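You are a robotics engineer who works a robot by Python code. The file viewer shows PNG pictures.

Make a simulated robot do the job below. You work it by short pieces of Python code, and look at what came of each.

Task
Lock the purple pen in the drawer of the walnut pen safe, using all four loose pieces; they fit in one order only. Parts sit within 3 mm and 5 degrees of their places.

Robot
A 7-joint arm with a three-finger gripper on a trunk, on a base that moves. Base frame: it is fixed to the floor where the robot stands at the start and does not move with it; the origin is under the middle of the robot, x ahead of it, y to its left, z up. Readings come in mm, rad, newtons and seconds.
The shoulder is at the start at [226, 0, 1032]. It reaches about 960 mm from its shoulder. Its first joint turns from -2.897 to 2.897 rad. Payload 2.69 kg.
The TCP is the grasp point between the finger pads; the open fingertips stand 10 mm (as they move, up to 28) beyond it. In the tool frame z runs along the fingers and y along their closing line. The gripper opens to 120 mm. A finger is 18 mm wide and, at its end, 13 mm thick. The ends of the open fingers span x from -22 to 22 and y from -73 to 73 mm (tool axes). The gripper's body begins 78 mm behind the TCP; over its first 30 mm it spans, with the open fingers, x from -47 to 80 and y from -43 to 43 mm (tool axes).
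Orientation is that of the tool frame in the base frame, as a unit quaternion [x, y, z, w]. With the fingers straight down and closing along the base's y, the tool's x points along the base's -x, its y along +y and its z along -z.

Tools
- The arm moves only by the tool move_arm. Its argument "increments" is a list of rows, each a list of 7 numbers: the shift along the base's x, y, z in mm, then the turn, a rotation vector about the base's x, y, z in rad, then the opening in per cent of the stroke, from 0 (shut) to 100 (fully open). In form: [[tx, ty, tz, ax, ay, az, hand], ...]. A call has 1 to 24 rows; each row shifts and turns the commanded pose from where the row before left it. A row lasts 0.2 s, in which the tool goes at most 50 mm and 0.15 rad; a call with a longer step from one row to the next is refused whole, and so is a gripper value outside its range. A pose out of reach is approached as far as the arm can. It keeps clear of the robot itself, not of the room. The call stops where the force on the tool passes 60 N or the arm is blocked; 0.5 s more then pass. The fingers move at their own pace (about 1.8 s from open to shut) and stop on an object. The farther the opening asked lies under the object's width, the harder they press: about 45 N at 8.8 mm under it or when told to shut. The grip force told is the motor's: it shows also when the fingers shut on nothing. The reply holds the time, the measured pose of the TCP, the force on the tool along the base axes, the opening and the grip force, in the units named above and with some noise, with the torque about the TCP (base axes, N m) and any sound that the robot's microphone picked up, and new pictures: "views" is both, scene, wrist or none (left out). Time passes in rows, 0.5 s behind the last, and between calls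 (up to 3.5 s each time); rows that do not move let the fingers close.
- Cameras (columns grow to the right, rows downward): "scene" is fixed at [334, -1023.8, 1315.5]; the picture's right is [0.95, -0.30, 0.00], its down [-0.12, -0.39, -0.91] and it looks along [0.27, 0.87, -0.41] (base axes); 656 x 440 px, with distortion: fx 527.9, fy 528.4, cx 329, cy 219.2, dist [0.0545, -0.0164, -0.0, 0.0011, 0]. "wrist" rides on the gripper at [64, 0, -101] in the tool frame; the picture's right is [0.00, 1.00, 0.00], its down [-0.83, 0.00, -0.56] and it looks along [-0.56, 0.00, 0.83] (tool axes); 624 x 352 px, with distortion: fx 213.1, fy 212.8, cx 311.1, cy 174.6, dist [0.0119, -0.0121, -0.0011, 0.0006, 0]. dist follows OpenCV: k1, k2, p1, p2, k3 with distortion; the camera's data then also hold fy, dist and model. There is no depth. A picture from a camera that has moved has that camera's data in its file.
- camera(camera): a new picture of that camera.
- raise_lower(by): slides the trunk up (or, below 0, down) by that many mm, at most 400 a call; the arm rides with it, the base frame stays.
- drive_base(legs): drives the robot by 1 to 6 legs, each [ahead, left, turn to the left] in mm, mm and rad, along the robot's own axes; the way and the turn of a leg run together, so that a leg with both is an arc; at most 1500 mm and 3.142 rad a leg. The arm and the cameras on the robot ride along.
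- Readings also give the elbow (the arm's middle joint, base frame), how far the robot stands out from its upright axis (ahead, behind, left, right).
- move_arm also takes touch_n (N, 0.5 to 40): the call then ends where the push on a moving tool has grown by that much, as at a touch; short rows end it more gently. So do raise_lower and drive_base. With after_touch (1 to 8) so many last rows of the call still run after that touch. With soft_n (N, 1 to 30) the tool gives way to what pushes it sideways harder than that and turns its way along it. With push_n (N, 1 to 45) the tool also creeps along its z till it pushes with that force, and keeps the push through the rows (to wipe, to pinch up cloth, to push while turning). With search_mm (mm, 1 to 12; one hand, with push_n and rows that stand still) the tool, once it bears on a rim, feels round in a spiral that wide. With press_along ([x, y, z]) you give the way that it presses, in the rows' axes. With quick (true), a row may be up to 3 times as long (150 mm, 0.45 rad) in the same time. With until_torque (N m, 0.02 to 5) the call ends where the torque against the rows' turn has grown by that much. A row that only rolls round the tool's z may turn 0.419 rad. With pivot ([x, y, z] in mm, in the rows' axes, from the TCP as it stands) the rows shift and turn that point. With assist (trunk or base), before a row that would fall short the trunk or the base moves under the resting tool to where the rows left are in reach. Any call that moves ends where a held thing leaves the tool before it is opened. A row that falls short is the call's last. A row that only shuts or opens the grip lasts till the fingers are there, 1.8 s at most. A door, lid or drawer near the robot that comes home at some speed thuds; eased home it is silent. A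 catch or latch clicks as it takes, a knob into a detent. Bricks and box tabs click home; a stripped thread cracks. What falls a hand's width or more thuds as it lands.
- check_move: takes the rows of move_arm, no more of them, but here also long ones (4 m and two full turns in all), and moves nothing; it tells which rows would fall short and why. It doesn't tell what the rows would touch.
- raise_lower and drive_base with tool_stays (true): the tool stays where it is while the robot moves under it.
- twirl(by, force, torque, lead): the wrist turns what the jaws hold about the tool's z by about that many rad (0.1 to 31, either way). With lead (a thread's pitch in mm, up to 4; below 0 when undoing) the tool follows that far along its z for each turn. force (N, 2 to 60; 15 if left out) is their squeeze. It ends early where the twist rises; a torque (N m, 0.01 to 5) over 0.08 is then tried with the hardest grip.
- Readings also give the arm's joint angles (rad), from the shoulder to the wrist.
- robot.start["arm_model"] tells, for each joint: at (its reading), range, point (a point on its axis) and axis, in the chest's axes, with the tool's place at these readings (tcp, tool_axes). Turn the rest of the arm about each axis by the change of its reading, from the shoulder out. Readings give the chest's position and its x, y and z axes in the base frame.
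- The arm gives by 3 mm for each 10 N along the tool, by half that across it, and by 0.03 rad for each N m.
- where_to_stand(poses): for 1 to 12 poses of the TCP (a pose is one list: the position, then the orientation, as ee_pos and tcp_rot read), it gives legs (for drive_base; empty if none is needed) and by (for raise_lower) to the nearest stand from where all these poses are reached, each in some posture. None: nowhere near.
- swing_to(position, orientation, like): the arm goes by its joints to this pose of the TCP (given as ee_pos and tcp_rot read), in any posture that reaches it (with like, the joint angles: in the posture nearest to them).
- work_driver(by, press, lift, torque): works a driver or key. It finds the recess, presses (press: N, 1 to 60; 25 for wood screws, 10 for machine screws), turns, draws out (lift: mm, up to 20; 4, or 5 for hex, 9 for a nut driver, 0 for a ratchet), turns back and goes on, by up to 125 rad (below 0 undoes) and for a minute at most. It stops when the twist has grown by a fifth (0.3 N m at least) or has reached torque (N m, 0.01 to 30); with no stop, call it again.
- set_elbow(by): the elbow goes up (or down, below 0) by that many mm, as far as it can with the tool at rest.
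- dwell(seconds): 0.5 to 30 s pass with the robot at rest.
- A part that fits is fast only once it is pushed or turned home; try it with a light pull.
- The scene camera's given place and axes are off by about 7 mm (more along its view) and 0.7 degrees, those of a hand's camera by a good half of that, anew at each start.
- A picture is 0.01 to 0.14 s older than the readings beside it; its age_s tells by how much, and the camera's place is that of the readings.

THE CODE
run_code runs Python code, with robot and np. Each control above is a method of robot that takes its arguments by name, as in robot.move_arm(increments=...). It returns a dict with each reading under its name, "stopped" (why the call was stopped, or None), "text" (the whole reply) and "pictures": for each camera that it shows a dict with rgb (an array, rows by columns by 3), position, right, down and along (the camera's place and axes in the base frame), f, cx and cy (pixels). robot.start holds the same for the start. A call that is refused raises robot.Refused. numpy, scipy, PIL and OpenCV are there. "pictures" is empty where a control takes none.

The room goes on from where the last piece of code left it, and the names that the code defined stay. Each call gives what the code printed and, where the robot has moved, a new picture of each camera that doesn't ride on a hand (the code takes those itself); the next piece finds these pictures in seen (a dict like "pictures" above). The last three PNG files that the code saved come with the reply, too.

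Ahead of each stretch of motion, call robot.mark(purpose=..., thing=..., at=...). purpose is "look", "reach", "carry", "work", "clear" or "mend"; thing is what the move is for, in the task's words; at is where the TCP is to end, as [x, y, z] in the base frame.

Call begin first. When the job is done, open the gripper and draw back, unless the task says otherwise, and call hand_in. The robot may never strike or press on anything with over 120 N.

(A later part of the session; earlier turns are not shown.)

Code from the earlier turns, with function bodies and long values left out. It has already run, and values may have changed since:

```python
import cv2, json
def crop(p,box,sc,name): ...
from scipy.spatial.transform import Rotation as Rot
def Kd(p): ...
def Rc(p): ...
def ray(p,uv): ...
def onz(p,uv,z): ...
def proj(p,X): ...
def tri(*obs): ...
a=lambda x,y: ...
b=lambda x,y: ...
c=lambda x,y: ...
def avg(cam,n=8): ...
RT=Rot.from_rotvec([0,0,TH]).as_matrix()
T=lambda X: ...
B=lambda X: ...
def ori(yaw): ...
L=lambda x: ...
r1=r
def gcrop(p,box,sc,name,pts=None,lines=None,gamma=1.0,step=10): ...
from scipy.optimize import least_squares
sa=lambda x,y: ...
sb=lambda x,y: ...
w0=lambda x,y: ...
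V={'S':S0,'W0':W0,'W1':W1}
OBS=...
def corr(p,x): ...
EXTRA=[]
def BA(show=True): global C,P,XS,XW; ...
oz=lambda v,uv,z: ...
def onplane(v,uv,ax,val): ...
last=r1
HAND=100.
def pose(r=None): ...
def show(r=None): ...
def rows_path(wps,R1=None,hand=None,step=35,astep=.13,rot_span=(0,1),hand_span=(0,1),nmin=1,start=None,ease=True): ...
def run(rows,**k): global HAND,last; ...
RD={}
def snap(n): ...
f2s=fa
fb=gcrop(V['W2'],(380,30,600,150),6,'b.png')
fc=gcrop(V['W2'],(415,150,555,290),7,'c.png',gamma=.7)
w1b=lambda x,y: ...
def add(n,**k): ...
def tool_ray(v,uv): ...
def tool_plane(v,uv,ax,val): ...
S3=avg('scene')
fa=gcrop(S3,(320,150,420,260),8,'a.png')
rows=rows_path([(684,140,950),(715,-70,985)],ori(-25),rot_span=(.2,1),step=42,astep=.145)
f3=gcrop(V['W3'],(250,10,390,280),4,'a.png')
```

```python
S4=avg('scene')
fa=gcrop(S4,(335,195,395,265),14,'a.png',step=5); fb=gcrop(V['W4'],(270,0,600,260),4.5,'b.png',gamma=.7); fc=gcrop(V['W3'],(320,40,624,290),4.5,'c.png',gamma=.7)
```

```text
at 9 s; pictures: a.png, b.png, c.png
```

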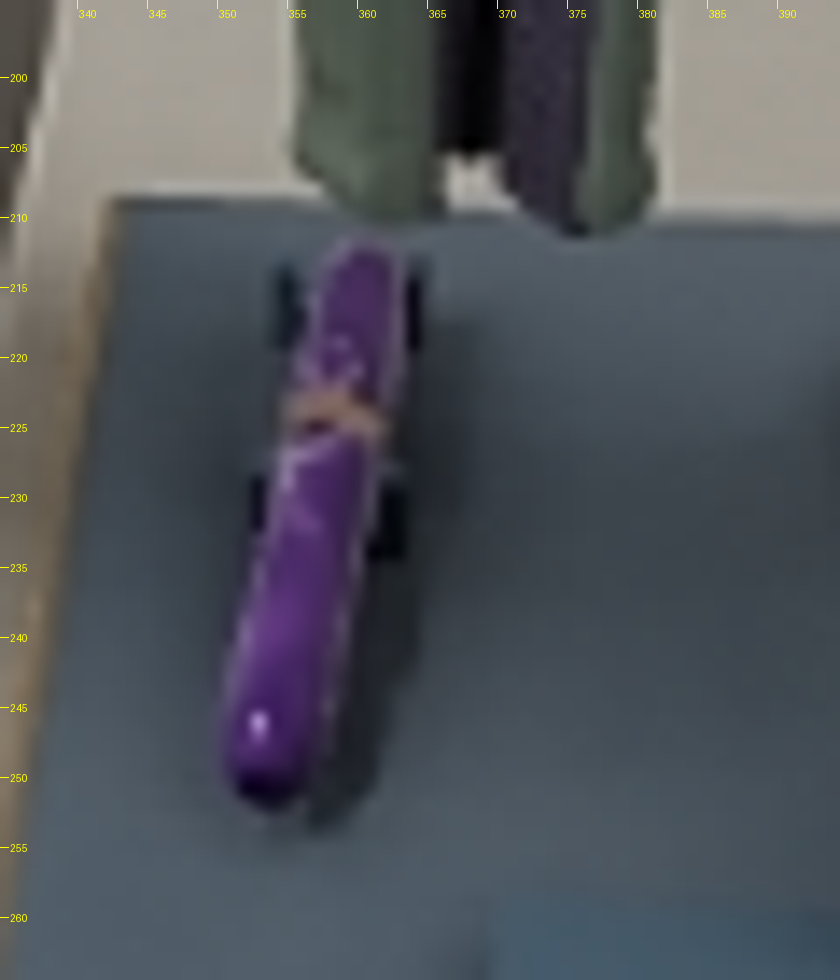

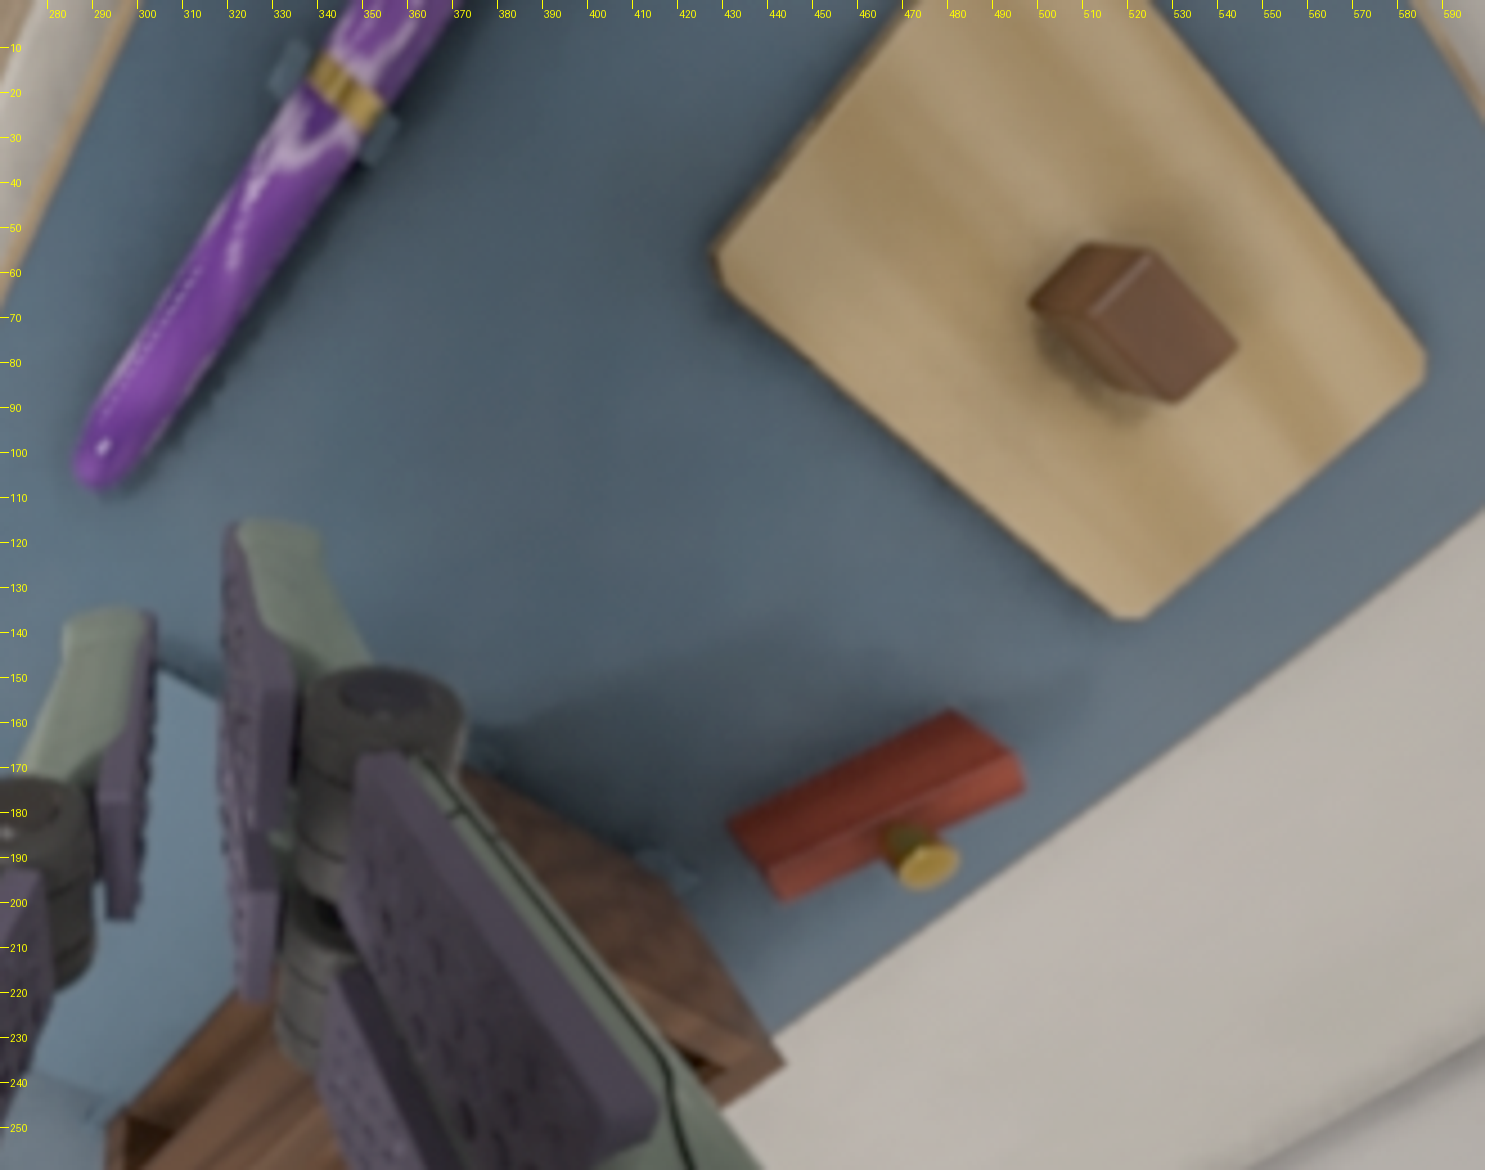

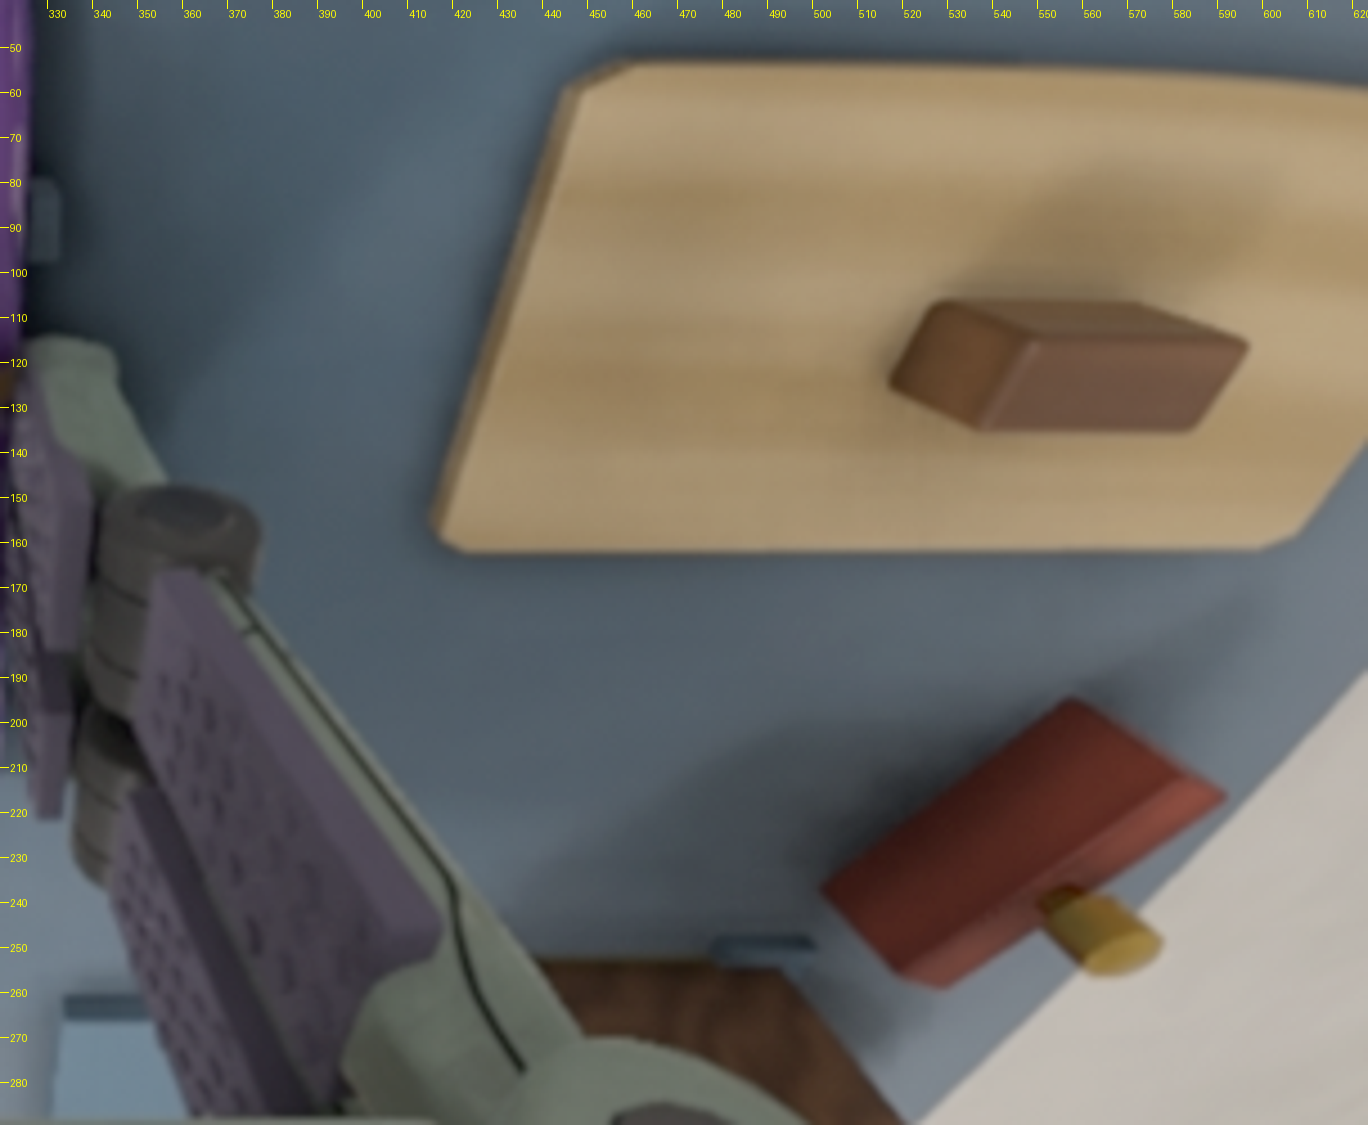

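```python
add('plat1',W3=fc(62,1021)); add('keytop',W3=fc(1120,952),W4=fb(928,867)); add('safeTR',W4=fb(790,1063))
add('lidA',W3=fc(592,66)); add('lidD',W3=fc(433,553),W4=fb(707,268)); add('lidC',W3=fc(1286,549),W4=fb(1132,628)); add('lidB',W4=fb(1440,366))
add('lh1',W3=fc(1034,338),W4=fb(1151,250));add('lh2',W3=fc(1252,342),W4=fb(1241,345));add('lh3',W3=fc(1192,433),W4=fb(1174,406))
add('lh4',W3=fc(982,432),W4=fb(1088,313))
add('keyA',W3=fc(1229,796),W4=fb(1028,790));add('keyB',W3=fc(944,992),W4=fb(783,904));add('keyAb',W3=fc(1071,694),W4=fb(953,707));add('keyBb',W3=fc(818,887),W4=fb(724,825))
add('keyC',W3=fc(1184,775),W4=fb(1003,750));add('keyD',W3=fc(903,977),W4=fb(765,876))
add('restB',W3=f3(254,318)); add('restA',W4=fb(334,103))
add('band2',W4=fb(346,92),S=fa(337,410))
BA()
for v in C:
    if v!='S': print(v,T(C[v]['position']-corr(V[v],XW)['position']))
for z in (858,861,864,867,870): print(z,[oz('W4',fb(*q),z)[:2] for q in [(92,490),(107,456),(346,95)]],[oz('S',fa(*q),z)[:2] for q in [(267,780),(367,260)]])
```

```text
scene [ 0.    0.67 10.42] [-0.51  0.41  0.07] wrist [ 0.41  0.5  -1.07] [-0.17  0.14 -0.05]
mat1 [648.52 230.65 850.93] {'S': 0.6, 'W0': 0.2, 'W1': 0.3}
mat3 [961.88 226.04 850.51] {'S': 0.1, 'W0': 0.2, 'W1': 0.2}
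washer [846.83 -49.41 899.35] {'S': 0.1, 'W0': 0.2, 'W1': 0.2}
plat1 [705.97  -4.42 860.14] {'S': 0.3, 'W0': 0.5, 'W1': 0.4, 'W2': 0.3, 'W3': 0.1}
plat2 [ 703.97 -149.76  861.36] {'S': 0.1, 'W1': 0.1}
safeTL [789.48  11.82 922.65] {'S': 0.4, 'W0': 0.4, 'W1': 0.2}
safeTR [872.97  10.36 922.49] {'S': 0.3, 'W0': 0.4, 'W1': 0.5, 'W2': 0.2, 'W4': 0.3}
safeNL [ 786.5  -167.62  923.45] {'S': 0.1, 'W1': 0.1}
safeFLb [789.21  11.89 859.38] {'W0': 0.2, 'W1': 0.2}
dr1 [ 734.6  -248.59  882.76] {'S': 0.1, 'W1': 0.1}
dr2 [ 884.67 -252.87  882.35] {'S': 0.1, 'W1': 0.1}
drhole [ 837.56 -310.5   882.66] {'S': 0.1, 'W1': 0.1}
slot1 [ 738.95 -266.31  882.6 ] {'S': 0.3, 'W1': 0.3}
slot2 [ 879.31 -271.25  882.87] {'S': 0.2, 'W1': 0.3}
slot3 [ 878.62 -287.32  882.58] {'S': 0.1, 'W1': 0.1}
slot4 [ 738.18 -282.71  882.52] {'S': 0.2, 'W1': 0.2}
w1 [ 783.77 -255.01  882.53] {'S': 0.1, 'W1': 0.1}
w2 [ 835.29 -257.53  882.96] {'S': 0.3, 'W1': 0.4}
w3 [ 833.73 -300.28  883.01] {'S': 0.1, 'W1': 0.1}
w4 [ 782.5  -298.25  882.58] {'S': 0.1, 'W1': 0.2}
pintop [ 681.06 -314.85  886.3 ] {'S': 0.1, 'W1': 0.1}
keytop [891.37  57.49 889.07] {'W0': 0.6, 'W1': 0.1, 'W2': 0.2, 'W3': 0.1, 'W4': 0.3}
penA [682.93  74.78 869.2 ] {'W0': 0.1, 'W1': 0.1}
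penB [684.39 211.17 868.42] {'W0': 0.6, 'W1': 0.4}
lidA [761.21 194.77 858.46] {'W2': 0.4, 'W1': 0.5, 'S': 0.2, 'W3': 0.3}
lidB [909.01 194.7  857.77] {'W2': 0.1, 'W1': 0.4, 'S': 0.4, 'W4': 0.2}
lidC [908.09 123.83 858.35] {'W2': 0.1, 'W1': 0.7, 'W3': 0.1, 'W4': 0.4}
lidD [760.7  124.31 858.72] {'W2': 0.4, 'W1': 0.9, 'W0': 0.4, 'W3': 0.4, 'W4': 0.7}
lh1 [819.37 165.68 875.65] {'W2': 0.2, 'S': 0.5, 'W3': 0.1, 'W4': 0.4}
lh2 [849.82 165.72 875.89] {'W2': 0.2, 'S': 0.4, 'W1': 0.1, 'W3': 0.1, 'W4': 0.1}
lh3 [850.37 152.7  875.49] {'W2': 0.2, 'W1': 0.2, 'W3': 0.4, 'W4': 0.4}
keyA [907.86  83.25 876.06] {'W2': 0.1, 'W1': 0.6, 'W3': 0.1, 'W4': 0.2}
keyB [886.55  27.41 875.91] {'W2': 0.3, 'W1': 0.5, 'W3': 0.3, 'W4': 0.2}
keyAb [896.57  88.02 852.74] {'W2': 0.3, 'W1': 0.2, 'W3': 0.1, 'W4': 0.1}
keyBb [875.54  31.57 851.59] {'W2': 0.1, 'W1': 0.7, 'W3': 0.3, 'W4': 0.4}
band [684.41 159.11 872.71] {'W2': 0.4, 'W1': 0.7}
restB [684.05 177.95 865.54] {'W2': 0.4, 'W1': 0.4, 'W3': 0.4}
restA [683.08 107.75 865.7 ] {'W2': 0.1, 'W1': 0.3, 'W4': 0.1}
thumb [667.86 134.53 922.42] {'W2': 0.0, 'S': 0.1}
fing2 [701.08 121.19 922.09] {'W2': 0.0, 'S': 0.1}
lh4 [819.2  153.1  876.26] {'W3': 0.1, 'W4': 0.2}
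keyC [896.05  87.74 874.94] {'W3': 0.7, 'W4': 2.1}
keyD [876.03  31.31 874.84] {'W3': 0.2, 'W4': 0.2}
band2 [683.13 109.17 873.93] {'W4': 0.1, 'S': 0.3}
W0 [-0.08 -0.2  -0.28]
W1 [ 0.01 -0.01  0.13]
W2 [-0.27  0.02  0.04]
W3 [ 0.26 -0.09 -0.31]
W4 [0.01 0.06 0.16]
858 [array([678.92,  24.73]), array([678.27,  32.86]), array([684.88, 110.44])] [array([676.71,  30.42]), array([686.69, 195.73])]
861 [array([678.7 ,  25.63]), array([678.06,  33.65]), array([684.58, 110.13])] [array([676.82,  24.82]), array([686.73, 189.03])]
864 [array([678.49,  26.54]), array([677.86,  34.44]), array([684.28, 109.82])] [array([676.92,  19.22]), array([686.77, 182.33])]
867 [array([678.27,  27.44]), array([677.65,  35.23]), array([683.98, 109.52])] [array([677.03,  13.61]), array([686.81, 175.63])]
870 [array([678.06,  28.35]), array([677.44,  36.01]), array([683.68, 109.21])] [array([677.13,   8.01]), array([686.85, 168.93])]
at 9 s; pictures: none, as the robot has not moved
```

```python
def pen_outline(p,box):
    a_=p['rgb'][box[1]:box[3],box[0]:box[2]].astype(np.float32); a_=cv2.resize(a_,None,fx=6,fy=6,interpolation=cv2.INTER_CUBIC)
    m=((a_[...,0]-a_[...,1])>5)&(a_[...,2]>a_[...,1]+8)
    m=cv2.morphologyEx(m.astype(np.uint8),cv2.MORPH_OPEN,np.ones((7,7)))
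    n,lab,st,_=cv2.connectedComponentsWithStats(m); keep=[i for i in range(1,n) if st[i,4]>.15*st[1:,4].max()]
    ys,xs=np.nonzero(np.isin(lab,keep)); h=cv2.convexHull(np.c_[xs,ys].astype(np.int32)); mm=np.zeros_like(m); cv2.fillConvexPoly(mm,h,1)
    ct=cv2.findContours(mm,cv2.RETR_EXTERNAL,cv2.CHAIN_APPROX_NONE)[0][0][:,0][::10]
    ct=ct[(ct[:,1]>3)]
    return (ct+.5)/6-.5+box[:2]
def segdist(o,D,A,Bp):
    e=Bp-A; w=A-o; de=D@e; dw=D@w; t=np.clip((de*dw-w@e)/(e@e-de**2),0,1); X=w+t[:,None]*e
    return np.linalg.norm(np.cross(X,D),axis=1),np.linalg.norm(X,axis=1)
def rays(cam,uvs): return T(cam['position']),np.array([T(ray(cam,q)[1]) for q in uvs])
old=[(C[v],pen_outline(V[v],bx)) for v,bx in [('W0',(88,98,190,143)),('W1',(298,52,408,76)),('W2',(295,18,326,186)),('S',(350,200,368,240))]]
new=[(C['W4'],pen_outline(V['W4'],(280,0,375,112))),(C['S'],pen_outline(S4,(347,210,366,256)))]
ro=[(rays(c_,u),c_['f']) for c_,u in old]; rn=[(rays(c_,u),c_['f']) for c_,u in new]
def ends(x,Ln):
    d=np.array([x[3],1,x[4]]); d/=np.linalg.norm(d); return x[:3]-d*Ln/2,x[:3]+d*Ln/2
def res(x):
    r=[]
    for rr,xx in((ro,x[:5]),(rn,x[5:10])):
        for (o,D),f in rr:
            d,dist=segdist(o,D,*ends(xx,x[10])); r.append((d-x[11])/dist*f-x[12])
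    return np.concatenate(r)
s=least_squares(res,[684,142,867,0,0,682,92,866,.08,.1,121,7,0],loss='soft_l1',f_scale=.4); print(s.x,np.degrees(s.x[[3,4,8,9]]),np.std(s.fun)); PEN=s.x; print(ends(s.x[5:10],s.x[10]))
print([oz('W4',fb(*q),865.6) for q in [(268,85),(297,38),(400,122),(371,170)]])
```

```text
[684.09 143.03 866.97   0.02  -0.01 682.28  93.99 867.27   0.08   0.07
 119.71   7.41   0.22] [ 1.02 -0.78  4.71  4.15] 0.332529206519113
(array([677.39,  34.49, 862.95]), array([687.16, 153.49, 871.58]))
[array([671.79, 103.86, 865.6 ]), array([672.41, 111.71, 865.6 ]), array([694.51, 111.44, 865.6 ]), array([694.45, 103.17, 865.6 ])]
at 9 s; pictures: none, as the robot has not moved
```

```python
def ori_x(d):
    x=np.array(d,float);x/=np.linalg.norm(x); y=np.cross([0,0,-1],x); y/=np.linalg.norm(y); z=np.cross(x,y)
    return Rot.from_matrix(RT@np.c_[x,y,z]),x,z
Rp,dx,dz=ori_x([.082,1,.085])
g=np.array([681.1,79.3,864.2]); tcp=g-20.5*dz
robot.mark(purpose='mend',thing='purple pen',at=L(B(tcp)))
rows=rows_path([tcp-35*dz],Rp,hand=25,step=20)
run(rows)
snap('W5')
fa=gcrop(V['W5'],(250,0,390,240),5,'a.png',lines=[ends(PEN[5:10],PEN[10])]); crop(V['W5'],(0,0,624,352),2.4,'c.png'); print(tcp-35*dz,tcp)
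```

```text
t 10.6 pos [679.85  75.69 918.5 ] yaw,tiltv,tiltu [-94.74  -0.37   5.14] F [ 0.5  -0.44  0.  ] M [ 0.04 -0.01  0.01] w 30.5 gf 0.0 stop None q [-1.408, 1.789, 1.347, 2.133, -1.805, -1.695, 0.895] elb [ 398.74  279.2  1117.  ]
    ["joints allow a turn about the tool's z of: [2.094, -1.745]"]
[680.72  74.63 919.5 ] [680.96  77.58 884.63]
at 11 s; pictures: scene, a.png, c.png
```

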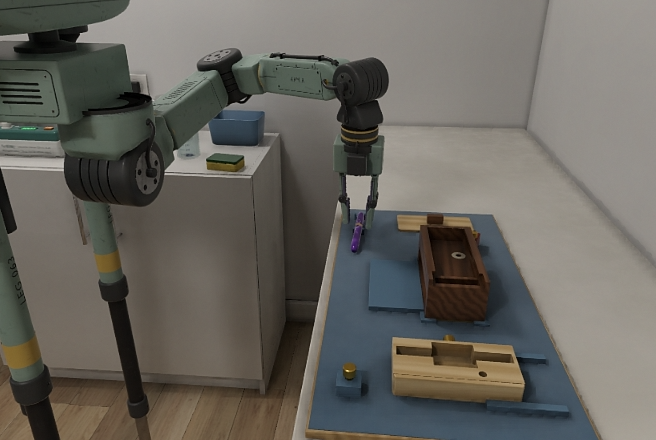

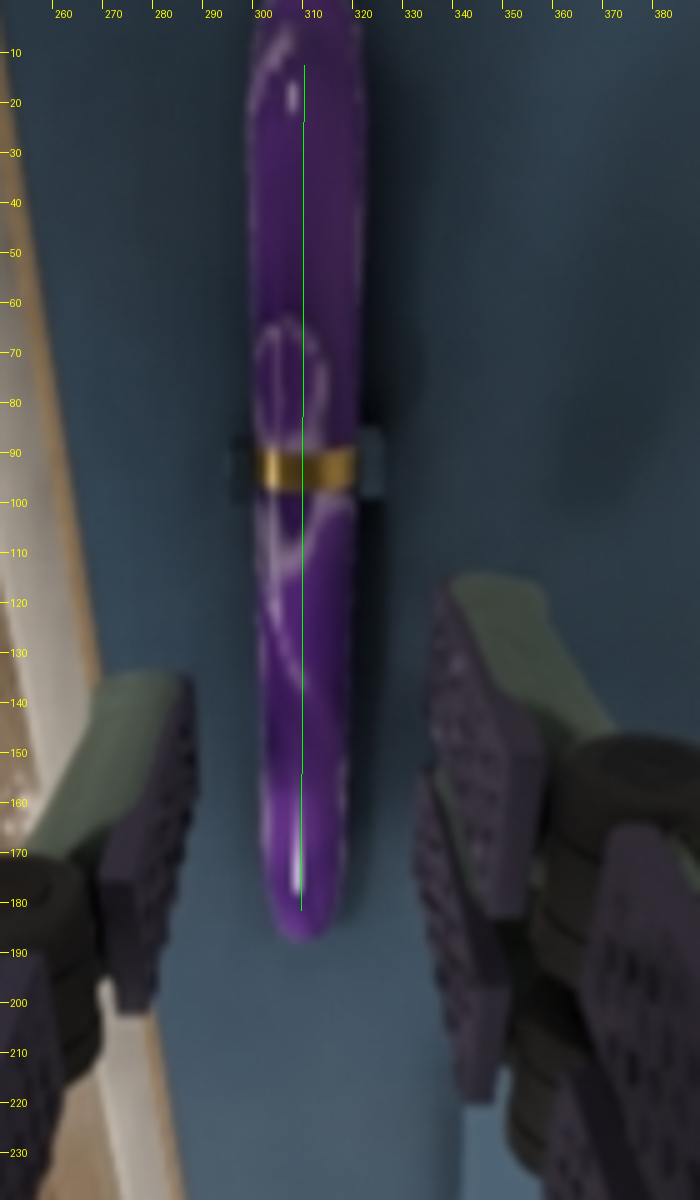

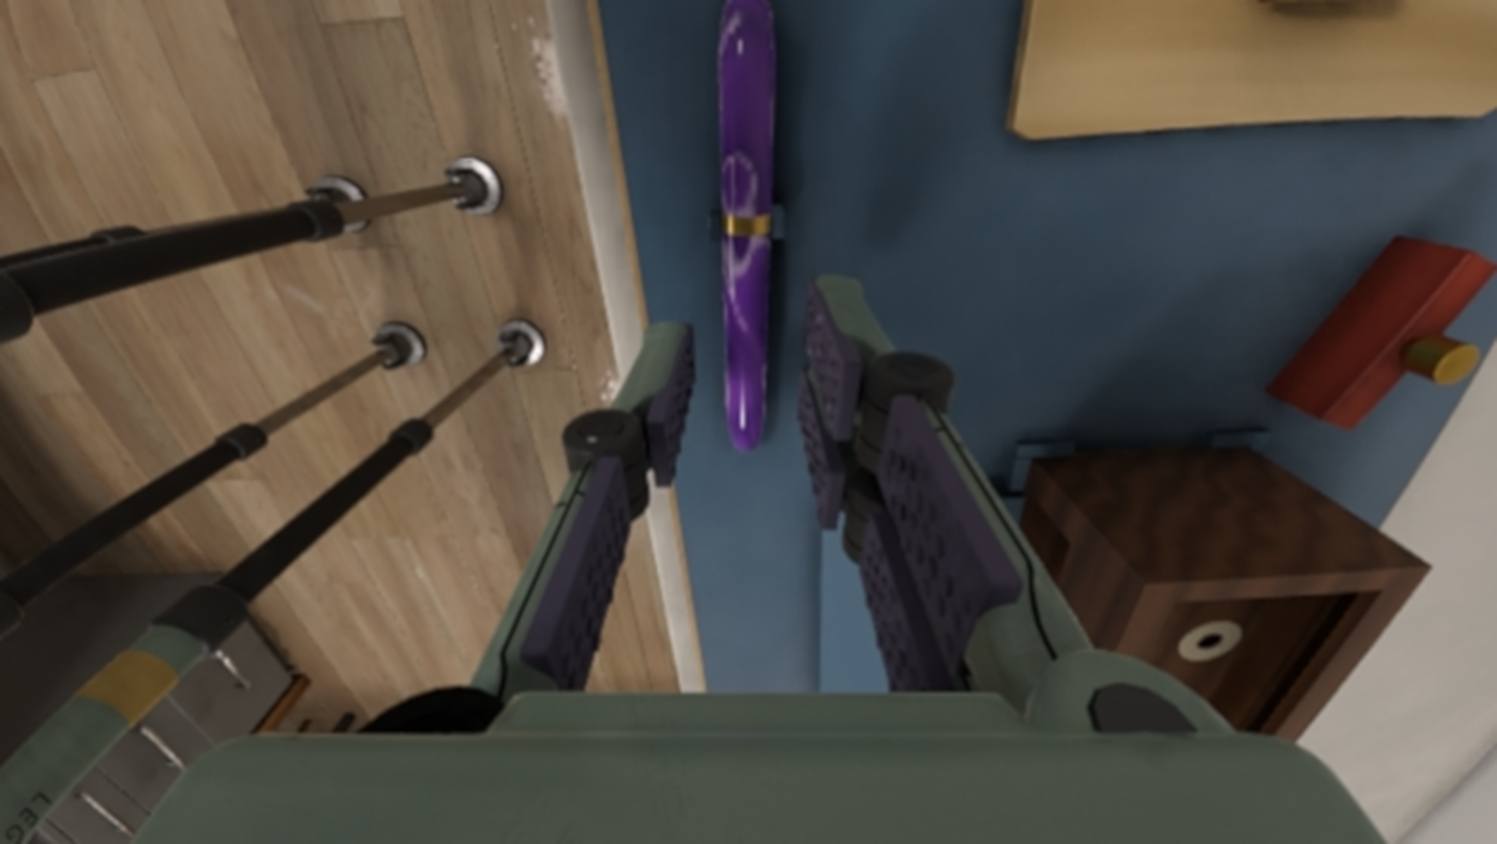

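```python
rn.append((rays(C['W5'],pen_outline(V['W5'],(294,0,328,192))),213.))
s=least_squares(res,PEN,loss='soft_l1',f_scale=.4); print(s.x,np.degrees(s.x[[3,4,8,9]]),np.std(s.fun)); PEN=s.x; print(ends(s.x[5:10],s.x[10]))
print([oz('W5',fa(*q),865.6) for q in [(231,436),(231,504),(385,426),(384,499)]])
fb=gcrop(V['W5'],(410,85,624,315),5.5,'b.png',gamma=.6,pts=[P[n] for n in('washer','safeTL','safeTR','safeFLb','keytop','keyA','keyB','keyAb','keyBb')])
for v in RD:
    R=Rot.from_quat(RD[v]['tcp_rot']).inv(); print(v,R.apply(V[v]['position']-RD[v]['ee_pos']),R.apply(V[v]['along'])*1000,R.apply(V[v]['right'])*1000, T(RD[v]['chest position']),RD[v]['robot x, y, heading'])
```

```text
[684.1  142.86 866.85   0.02  -0.01 683.14  92.82 862.19   0.08   0.09
 120.35   7.36   0.27] [ 1.   -0.62  4.84  4.87] 0.4989166052403153
(array([678.1 ,  33.07, 857.11]), array([688.18, 152.56, 867.27]))
[array([674.4 , 113.07, 865.6 ]), array([673.4 , 103.97, 865.6 ]), array([696.09, 112.74, 865.6 ]), array([695.57, 102.99, 865.6 ])]
W2 [  64.55   -1.64 -102.83] [-556.12    4.25  831.01] [  7.22 999.98  -0.38] [ 204.76  -60.72 1032.7 ] [50.7, -86.8, -0.389]
W3 [  65.08   -1.7  -102.54] [-554.96    1.69  831.82] [   5.83 1000.03    1.83] [ 204.98  -60.74 1032.6 ] [50.7, -86.8, -0.389]
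W4 [  63.53   -1.27 -102.04] [-554.47    2.65  832.17] [  5.98 999.94   0.85] [ 206.41  -60.27 1033.7 ] [50.7, -86.8, -0.389]
W5 [  64.41    1.41 -102.33] [-555.82    3.81  831.36] [   6.36 1000.     -0.25] [ 206.44  -59.82 1033.6 ] [50.7, -86.8, -0.389]
at 11 s; pictures: b.png
```

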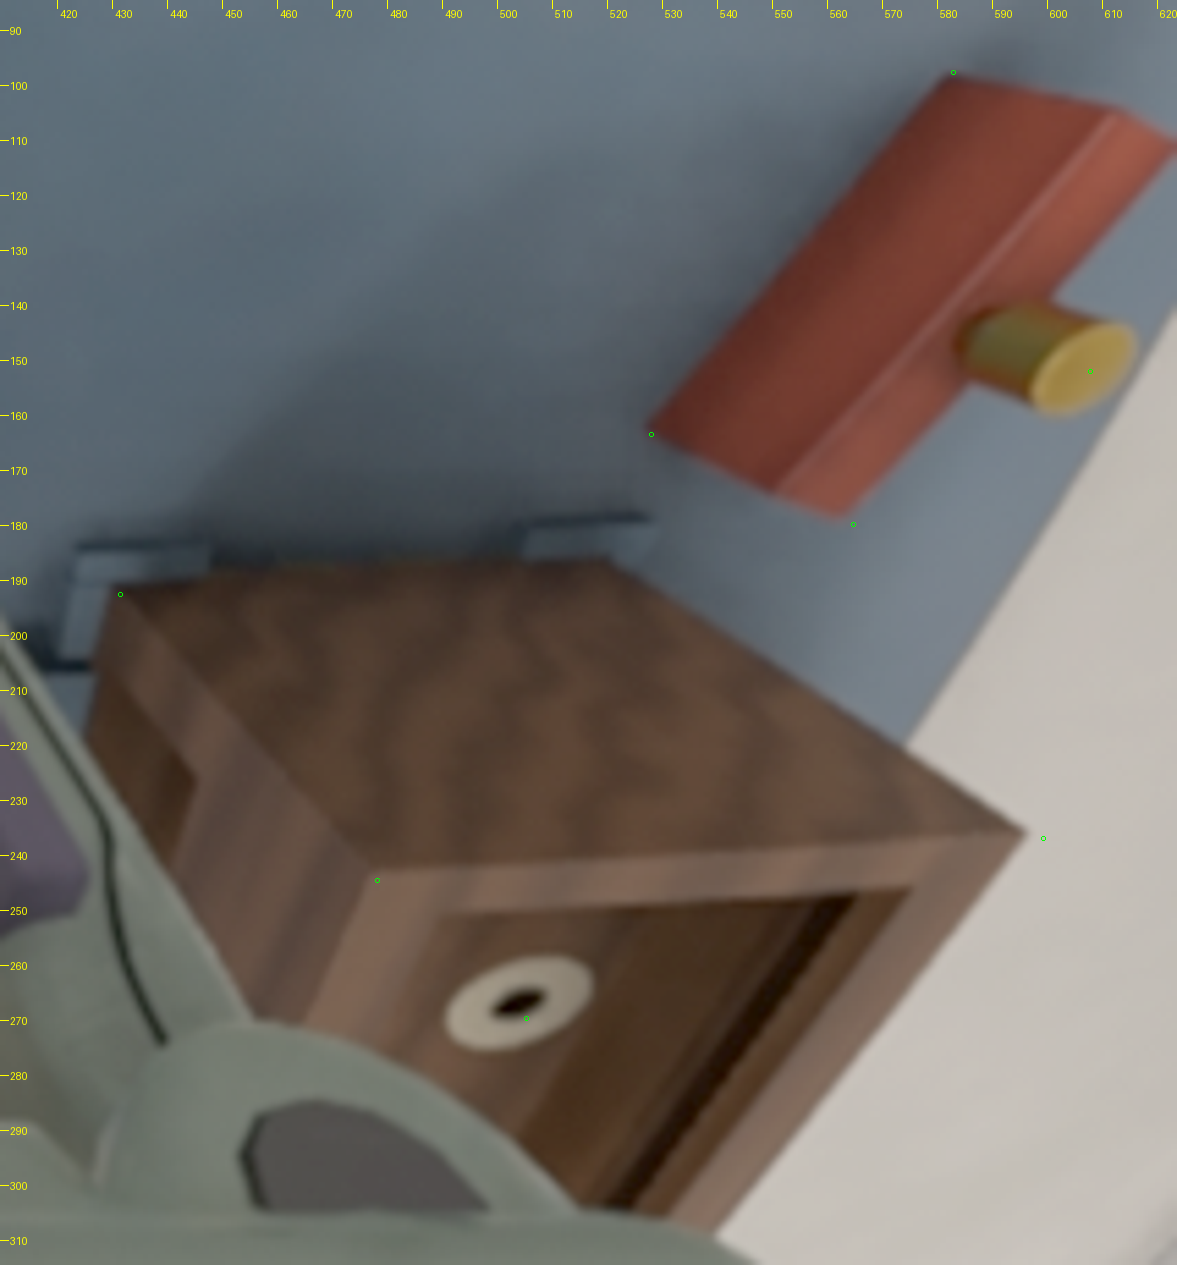

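```python
ps=[robot.camera(camera='wrist') for i in range(4)]
print(ps[0].keys())
for q in ps:
    p=q['pictures']['wrist']; g0=cv2.cvtColor(V['W5']['rgb'],cv2.COLOR_RGB2GRAY)[80:270,420:620].astype(np.float32); g1=cv2.cvtColor(p['rgb'],cv2.COLOR_RGB2GRAY)[80:270,420:620].astype(np.float32)
    print(T(p['position']),T(V['W5']['position']),cv2.phaseCorrelate(g0,g1),p['age_s'])
RD['W0']=robot.start; RD['W1']=r1
for v in ('W0','W1'):
    R=Rot.from_quat(RD[v]['tcp_rot']).inv(); print(v,R.apply(V[v]['position']-RD[v]['ee_pos']),R.apply(V[v]['along'])*1000,R.apply(V[v]['right'])*1000)
add('washer',W5=fb(519,1003));add('safeTL',W5=fb(371,872));add('safeTR',W5=fb(1029,831));add('keytop',W5=fb(1084,369));add('keyB',W5=fb(843,521));add('keyAb',W5=fb(946,71));add('keyBb',W5=fb(643,428));add('keyC',W5=fb(1118,106));add('keyD',W5=fb(775,492));add('restA',W5=fa(308,466));add('band2',W5=fa(307,469));add('safeFLb',W5=fb(112,586))
OBS['keyC'].pop('W4')
import inspect
VS=1.5
def BA(show=True):
    global XS,XW,P,C
    names=[n for n in OBS if len(OBS[n])>1]; vn=[v for v in V if v!='S']
    P0=[tri(*[(V[v],uv) for v,uv in OBS[n].items()])[0] for n in names]
    nv=len(vn)
    def cams(x):
        C={'S':corr(V['S'],x[:6])}
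        for i,v in enumerate(vn): C[v]=corr(V[v],x[6:12]+x[12+6*i:18+6*i])
        return C
    IDX={v:[i for i,n in enumerate(names) if v in OBS[n]] for v in V}; UV={v:np.array([OBS[names[i]][v] for i in IDX[v]]) for v in V}
    def res(x):
        C=cams(x); Ps=x[12+6*nv:].reshape(-1,3); r=[x[:3]/[4,4,7],x[3:6]/.008,x[6:9]/[2.5,2.5,4],x[9:12]/.005]
        for i,v in enumerate(vn): r+= [x[12+6*i:15+6*i]/VS,x[15+6*i:18+6*i]/.0015]
        for v in V:
            if IDX[v]: r.append(((proj(C[v],Ps[IDX[v]])-UV[v])/.35).ravel())
        Pd={n:T(p) for n,p in zip(names,Ps)}
        for e in EXTRA: r.append(np.atleast_1d(e(Pd,x[:6],x[6:12])))
        return np.concatenate(r)
    s=least_squares(res,np.concatenate([np.zeros(12+6*nv),np.ravel(P0)]),loss='soft_l1',f_scale=2,x_scale='jac',max_nfev=25)
    x=s.x; XS,XW=x[:6],x[6:12]; C=cams(x); P={n:T(p) for n,p in zip(names,x[12+6*nv:].reshape(-1,3))}
    print('scene',XS[:3],np.degrees(XS[3:]),'wrist',XW[:3],np.degrees(XW[3:]))
    for n in names:
        if show is True or (show and n in show): print(n,P[n],{v:round(float(np.linalg.norm(proj(C[v],B(P[n]))[0]-uv)),1) for v,uv in OBS[n].items()})
    for v in vn:
        R=Rot.from_quat(RD[v]['tcp_rot']).inv()
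        print(v,'vs reported cam',T(C[v]['position']-corr(V[v],XW)['position']),'in tool by move reading',R.apply(C[v]['position']-RD[v]['ee_pos']))
BA()
```

```text
dict_keys(['stopped', 'text', 'taken', 'pictures'])
[ 685.92  130.34 1026.2 ] [ 685.92  130.34 1026.2 ] ((-0.009985511276141779, 0.011645841177326588), 0.9991238164901733) 0.038
[ 685.92  130.34 1026.2 ] [ 685.92  130.34 1026.2 ] ((0.013221433527476734, 0.0239632100596765), 1.0102856028079987) 0.038
[ 685.92  130.34 1026.2 ] [ 685.92  130.34 1026.2 ] ((-0.02317901025067215, -0.004965034085515185), 1.0019422781467437) 0.038
[ 685.92  130.34 1026.2 ] [ 685.92  130.34 1026.2 ] ((0.017766639915919313, -0.0027266443076570113), 1.0051547400156657) 0.038
W0 [  62.2    -1.6  -102.23] [-554.44    0.44  832.21] [   5.7  1000.      3.29]
W1 [  64.67   -1.6  -101.4 ] [-555.67    3.01  831.4 ] [   2.59 1000.01   -1.9 ]
scene [-0.37  0.9   8.2 ] [-0.5   0.44  0.04] wrist [ 0.05  0.42 -1.52] [-0.24  0.23 -0.01]
mat1 [648.73 230.89 851.14] {'S': 0.5, 'W0': 0.2, 'W1': 0.3}
mat3 [962.96 226.31 850.87] {'S': 0.1, 'W0': 0.2, 'W1': 0.3}
washer [847.72 -49.53 899.34] {'S': 0.2, 'W0': 0.1, 'W1': 0.4, 'W5': 0.4}
plat1 [706.42  -4.71 860.03] {'S': 0.3, 'W0': 0.4, 'W1': 0.4, 'W2': 0.3, 'W3': 0.1}
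plat2 [ 704.33 -150.34  861.32] {'S': 0.1, 'W1': 0.1}
safeTL [789.88  11.32 923.03] {'S': 0.4, 'W0': 0.4, 'W1': 0.3, 'W5': 0.2}
safeTR [873.68  10.02 922.89] {'S': 0.3, 'W0': 0.3, 'W1': 0.5, 'W2': 0.2, 'W4': 0.4, 'W5': 0.2}
safeNL [ 786.97 -168.3   923.61] {'S': 0.1, 'W1': 0.1}
safeFLb [789.3   11.54 859.03] {'W0': 0.5, 'W1': 0.2, 'W5': 0.3}
dr1 [ 734.99 -249.32  882.71] {'S': 0.1, 'W1': 0.1}
dr2 [ 885.4  -253.64  882.41] {'S': 0.1, 'W1': 0.1}
drhole [ 838.18 -311.35  882.63] {'S': 0.1, 'W1': 0.1}
slot1 [ 739.35 -267.07  882.54] {'S': 0.3, 'W1': 0.3}
slot2 [ 880.02 -272.05  882.91] {'S': 0.2, 'W1': 0.3}
slot3 [ 879.33 -288.14  882.6 ] {'S': 0.1, 'W1': 0.2}
slot4 [ 738.58 -283.49  882.44] {'S': 0.2, 'W1': 0.2}
w1 [ 784.27 -255.77  882.51] {'S': 0.1, 'W1': 0.1}
w2 [ 835.9  -258.3   882.98] {'S': 0.3, 'W1': 0.4}
w3 [ 834.34 -301.11  882.99] {'S': 0.1, 'W1': 0.2}
w4 [ 782.99 -299.06  882.52] {'S': 0.1, 'W1': 0.2}
pintop [ 681.33 -315.67  886.15] {'S': 0.0, 'W1': 0.0}
keytop [892.33  57.33 889.46] {'W0': 0.8, 'W1': 0.2, 'W2': 0.1, 'W3': 0.4, 'W4': 0.1, 'W5': 0.6}
penA [683.21  74.63 869.27] {'W0': 0.1, 'W1': 0.1}
penB [684.64 211.33 868.87] {'W0': 0.6, 'W1': 0.4}
lidA [761.71 194.98 858.52] {'W2': 0.4, 'W1': 0.5, 'S': 0.2, 'W3': 0.4}
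lidB [910.08 194.99 857.75] {'W2': 0.2, 'W1': 0.4, 'S': 0.4, 'W4': 0.1}
lidC [909.09 123.85 858.5 ] {'W2': 0.1, 'W1': 0.7, 'W3': 0.1, 'W4': 0.4}
lidD [761.29 124.35 858.64] {'W2': 0.3, 'W1': 0.9, 'W0': 0.2, 'W3': 0.3, 'W4': 0.7}
lh1 [820.07 165.83 875.64] {'W2': 0.2, 'S': 0.6, 'W3': 0.1, 'W4': 0.4}
lh2 [850.62 165.86 875.92] {'W2': 0.2, 'S': 0.4, 'W1': 0.2, 'W3': 0.1, 'W4': 0.1}
lh3 [851.2  152.81 875.52] {'W2': 0.2, 'W1': 0.2, 'W3': 0.4, 'W4': 0.4}
keyA [908.85  83.16 876.27] {'W2': 0.1, 'W1': 0.6, 'W3': 0.1, 'W4': 0.1}
keyB [887.52  27.01 876.07] {'W2': 0.3, 'W1': 0.5, 'W3': 0.1, 'W4': 0.3, 'W5': 0.3}
keyAb [897.56  87.91 852.85] {'W2': 0.3, 'W1': 0.2, 'W3': 0.1, 'W4': 0.2, 'W5': 0.1}
keyBb [876.33  31.41 851.72] {'W2': 0.1, 'W1': 0.7, 'W3': 0.1, 'W4': 0.4, 'W5': 0.3}
band [684.77 159.3  872.52] {'W2': 0.4, 'W1': 0.8}
restB [684.48 178.18 865.46] {'W2': 0.4, 'W1': 0.3, 'W3': 0.3}
restA [683.57 107.9  865.19] {'W2': 0.3, 'W1': 0.1, 'W4': 0.3, 'W5': 0.4}
thumb [668.09 134.83 922.48] {'W2': 0.0, 'S': 0.1}
fing2 [701.34 121.42 922.16] {'W2': 0.0, 'S': 0.1}
lh4 [819.95 153.21 876.24] {'W3': 0.1, 'W4': 0.2}
keyC [897.28  87.9  875.51] {'W3': 0.2, 'W5': 0.2}
keyD [876.2   31.61 875.07] {'W3': 0.7, 'W4': 0.4, 'W5': 0.8}
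band2 [683.54 109.08 874.18] {'W4': 0.3, 'S': 0.3, 'W5': 0.2}
W0 vs reported cam [-0.38 -0.1   0.55] in tool by move reading [  63.08   -1.49 -104.28]
W1 vs reported cam [ 0.17 -0.25  0.7 ] in tool by move reading [  65.    -1.8 -103.6]
W2 vs reported cam [ 0.02  0.18 -0.19] in tool by move reading [  65.23   -1.58 -104.14]
W3 vs reported cam [ 0.82 -0.04 -0.81] in tool by move reading [  65.55   -0.83 -103.23]
W4 vs reported cam [0.5  0.01 0.06] in tool by move reading [  63.77   -0.78 -103.6 ]
W5 vs reported cam [-1.09 -0.04 -0.06] in tool by move reading [  64.78    0.37 -103.79]
at 11 s; pictures: none, as the robot has not moved
```

```python
g=np.array([681.2,79.,862.5]); tcp=g-20.5*dz
robot.mark(purpose='mend',thing='purple pen',at=L(B(tcp)))
run(rows_path([tcp],Rp,step=10),touch_n=4)
if not last['stopped']:
    hd=np.array([dx[0],dx[1],0.02])
    rows=[[0]*6+[8.]]+[L(B(-7*hd))+[0,0,0,8.]]*2+[[0]*6+[8.],[0]*6+[17.5]]+[L(B(7*hd))+[0,0,0,17.5]]*2
    run(rows)
snap('W6'); S6=avg('scene')
fa=gcrop(V['W6'],(250,0,390,260),4.5,'a.png'); fb=gcrop(S6,(325,180,405,275),10,'b.png')
```

```text
t 12.5 pos [682.04  75.6  884.1 ] yaw,tiltv,tiltu [-94.58  -0.34   4.73] F [-0.28 -0.65  0.8 ] M [ 0.02 -0.02  0.  ] w 30.5 gf 0.1 stop None q [-1.41, 1.751, 1.422, 2.155, -1.738, -1.644, 0.888] elb [ 398.71  282.75 1102.5 ]
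    ["joints allow a turn about the tool's z of: [2.094, -2.793]"]
t 15.0 pos [682.13  76.72 884.1 ] yaw,tiltv,tiltu [-94.75  -0.19   4.7 ] F [-0.09 -1.11  0.9 ] M [ 0.06 -0.02  0.  ] w 20.8 gf 0.0 stop None q [-1.41, 1.756, 1.424, 2.154, -1.742, -1.642, 0.892] elb [ 397.33  285.1  1101.9 ]
    ["joints allow a turn about the tool's z of: [2.094, -2.793]"]
at 15 s; pictures: scene, a.png, b.png
```

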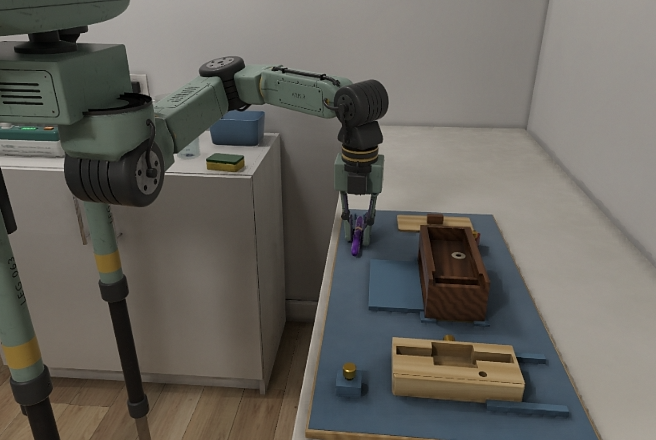

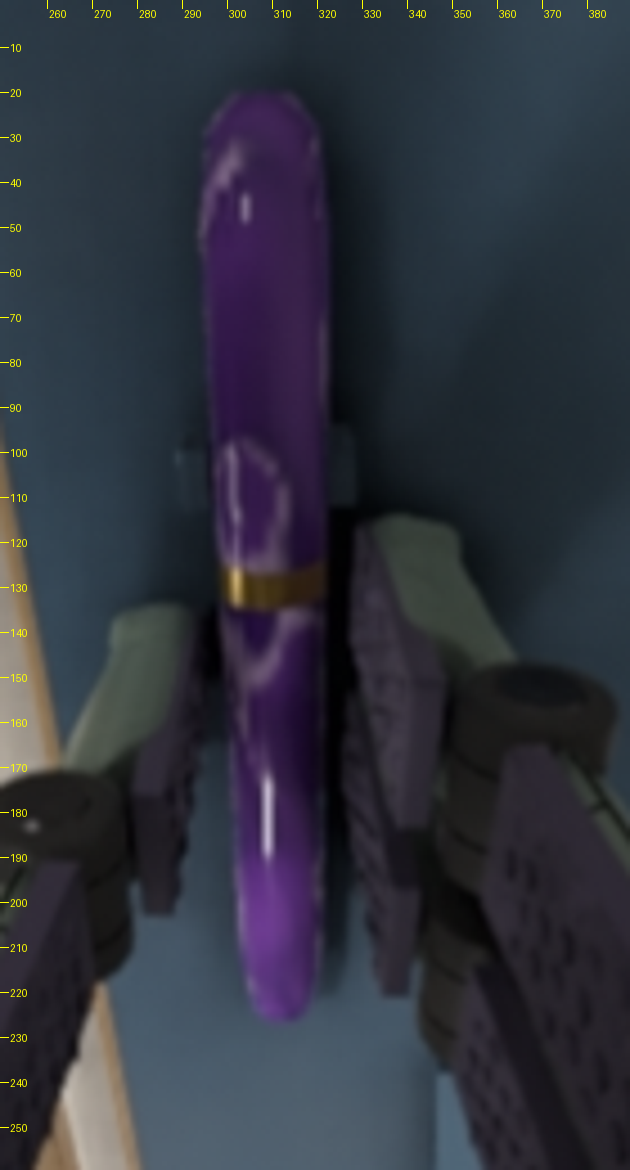

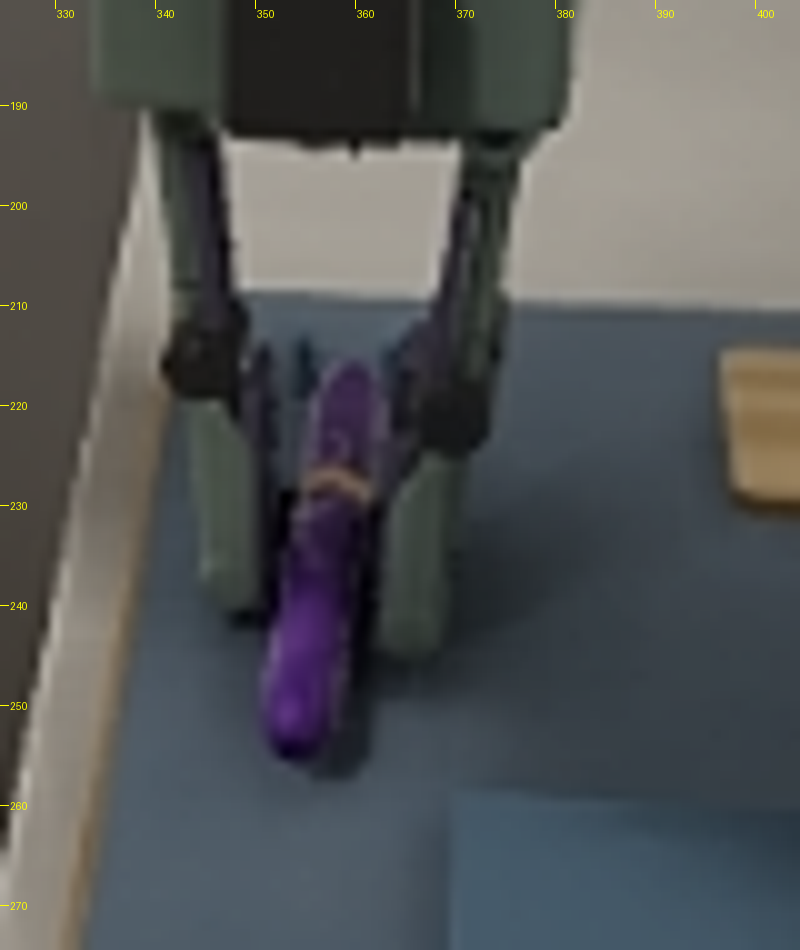

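```python
# wrist camera in the tool frame (mean of views)
def camtool():
    vs=[v for v in C if v!='S']; Rs=[Rot.from_quat(RD[v]['tcp_rot']).inv() for v in vs]
    pos=np.mean([R.apply(C[v]['position']-RD[v]['ee_pos']) for R,v in zip(Rs,vs)],0)
    Rm=Rot.concatenate([R*Rot.from_matrix(Rc(C[v]).T) for R,v in zip(Rs,vs)]).mean().as_matrix().T
    q=dict(V['W1']); q['position']=pos; q['right'],q['down'],q['along']=Rm; return q
CT=camtool(); print(CT['position'])
def tplane(uv,ax,val):
    o,d=ray(CT,uv); return o+d*(val-o[ax])/d[ax]
def pen_in_hand(top,bot):
    def rs(x):
        out=[]
        for uv,sg in((top,1),(bot,-1)):
            o,d=ray(CT,uv); c_=np.array([x[0]+sg*60,x[1]]); d2=d[[0,2]]/np.linalg.norm(d[[0,2]]); w_=c_-o[[0,2]]
            out.append((w_[0]*d2[1]-w_[1]*d2[0])+sg*7.4)
        return out
    return least_squares(rs,[0,22]).x
print(pen_in_hand((312,19),(309,221.3)),pen_in_hand((307,19.6),(312,226.4)))
print([tplane(f3(*q),0,x) for q,x in [((170,497),9),((330,420),22)]])
```

```text
[  64.53   -0.95 -103.62]
[ 1.68 23.73] [ 1.26 18.69]
[array([  9.  , -12.56,  26.21]), array([22.  , 12.59, 25.68])]
at 15 s; pictures: none, as the robot has not moved
```

```python
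robot.mark(purpose='carry',thing='purple pen',at=L(B([809,-278,897])))
HAND=5.
rows=[[0]*6+[HAND]]+rows_path([(683,72,925)],ori(-90),step=16)
run(rows)
snap('W7')
fa=gcrop(V['W7'],(250,0,390,260),4.5,'a.png'); fb=gcrop(V['W7'],(400,85,624,315),5.5,'b.png',gamma=.6)
```

```text
t 16.8 pos [683.42  69.8  924.7 ] yaw,tiltv,tiltu [-89.76  -0.41  -0.  ] F [-0.7  -0.39  0.7 ] M [-0.01  0.01 -0.04] w 13.8 gf 29.1 stop None q [-1.428, 1.772, 1.328, 2.107, -1.864, -1.667, 0.846] elb [ 389.39  282.33 1111.2 ]
    ["joints allow a turn about the tool's z of: [2.094, -1.571]"]
at 17 s; pictures: scene, a.png, b.png
```

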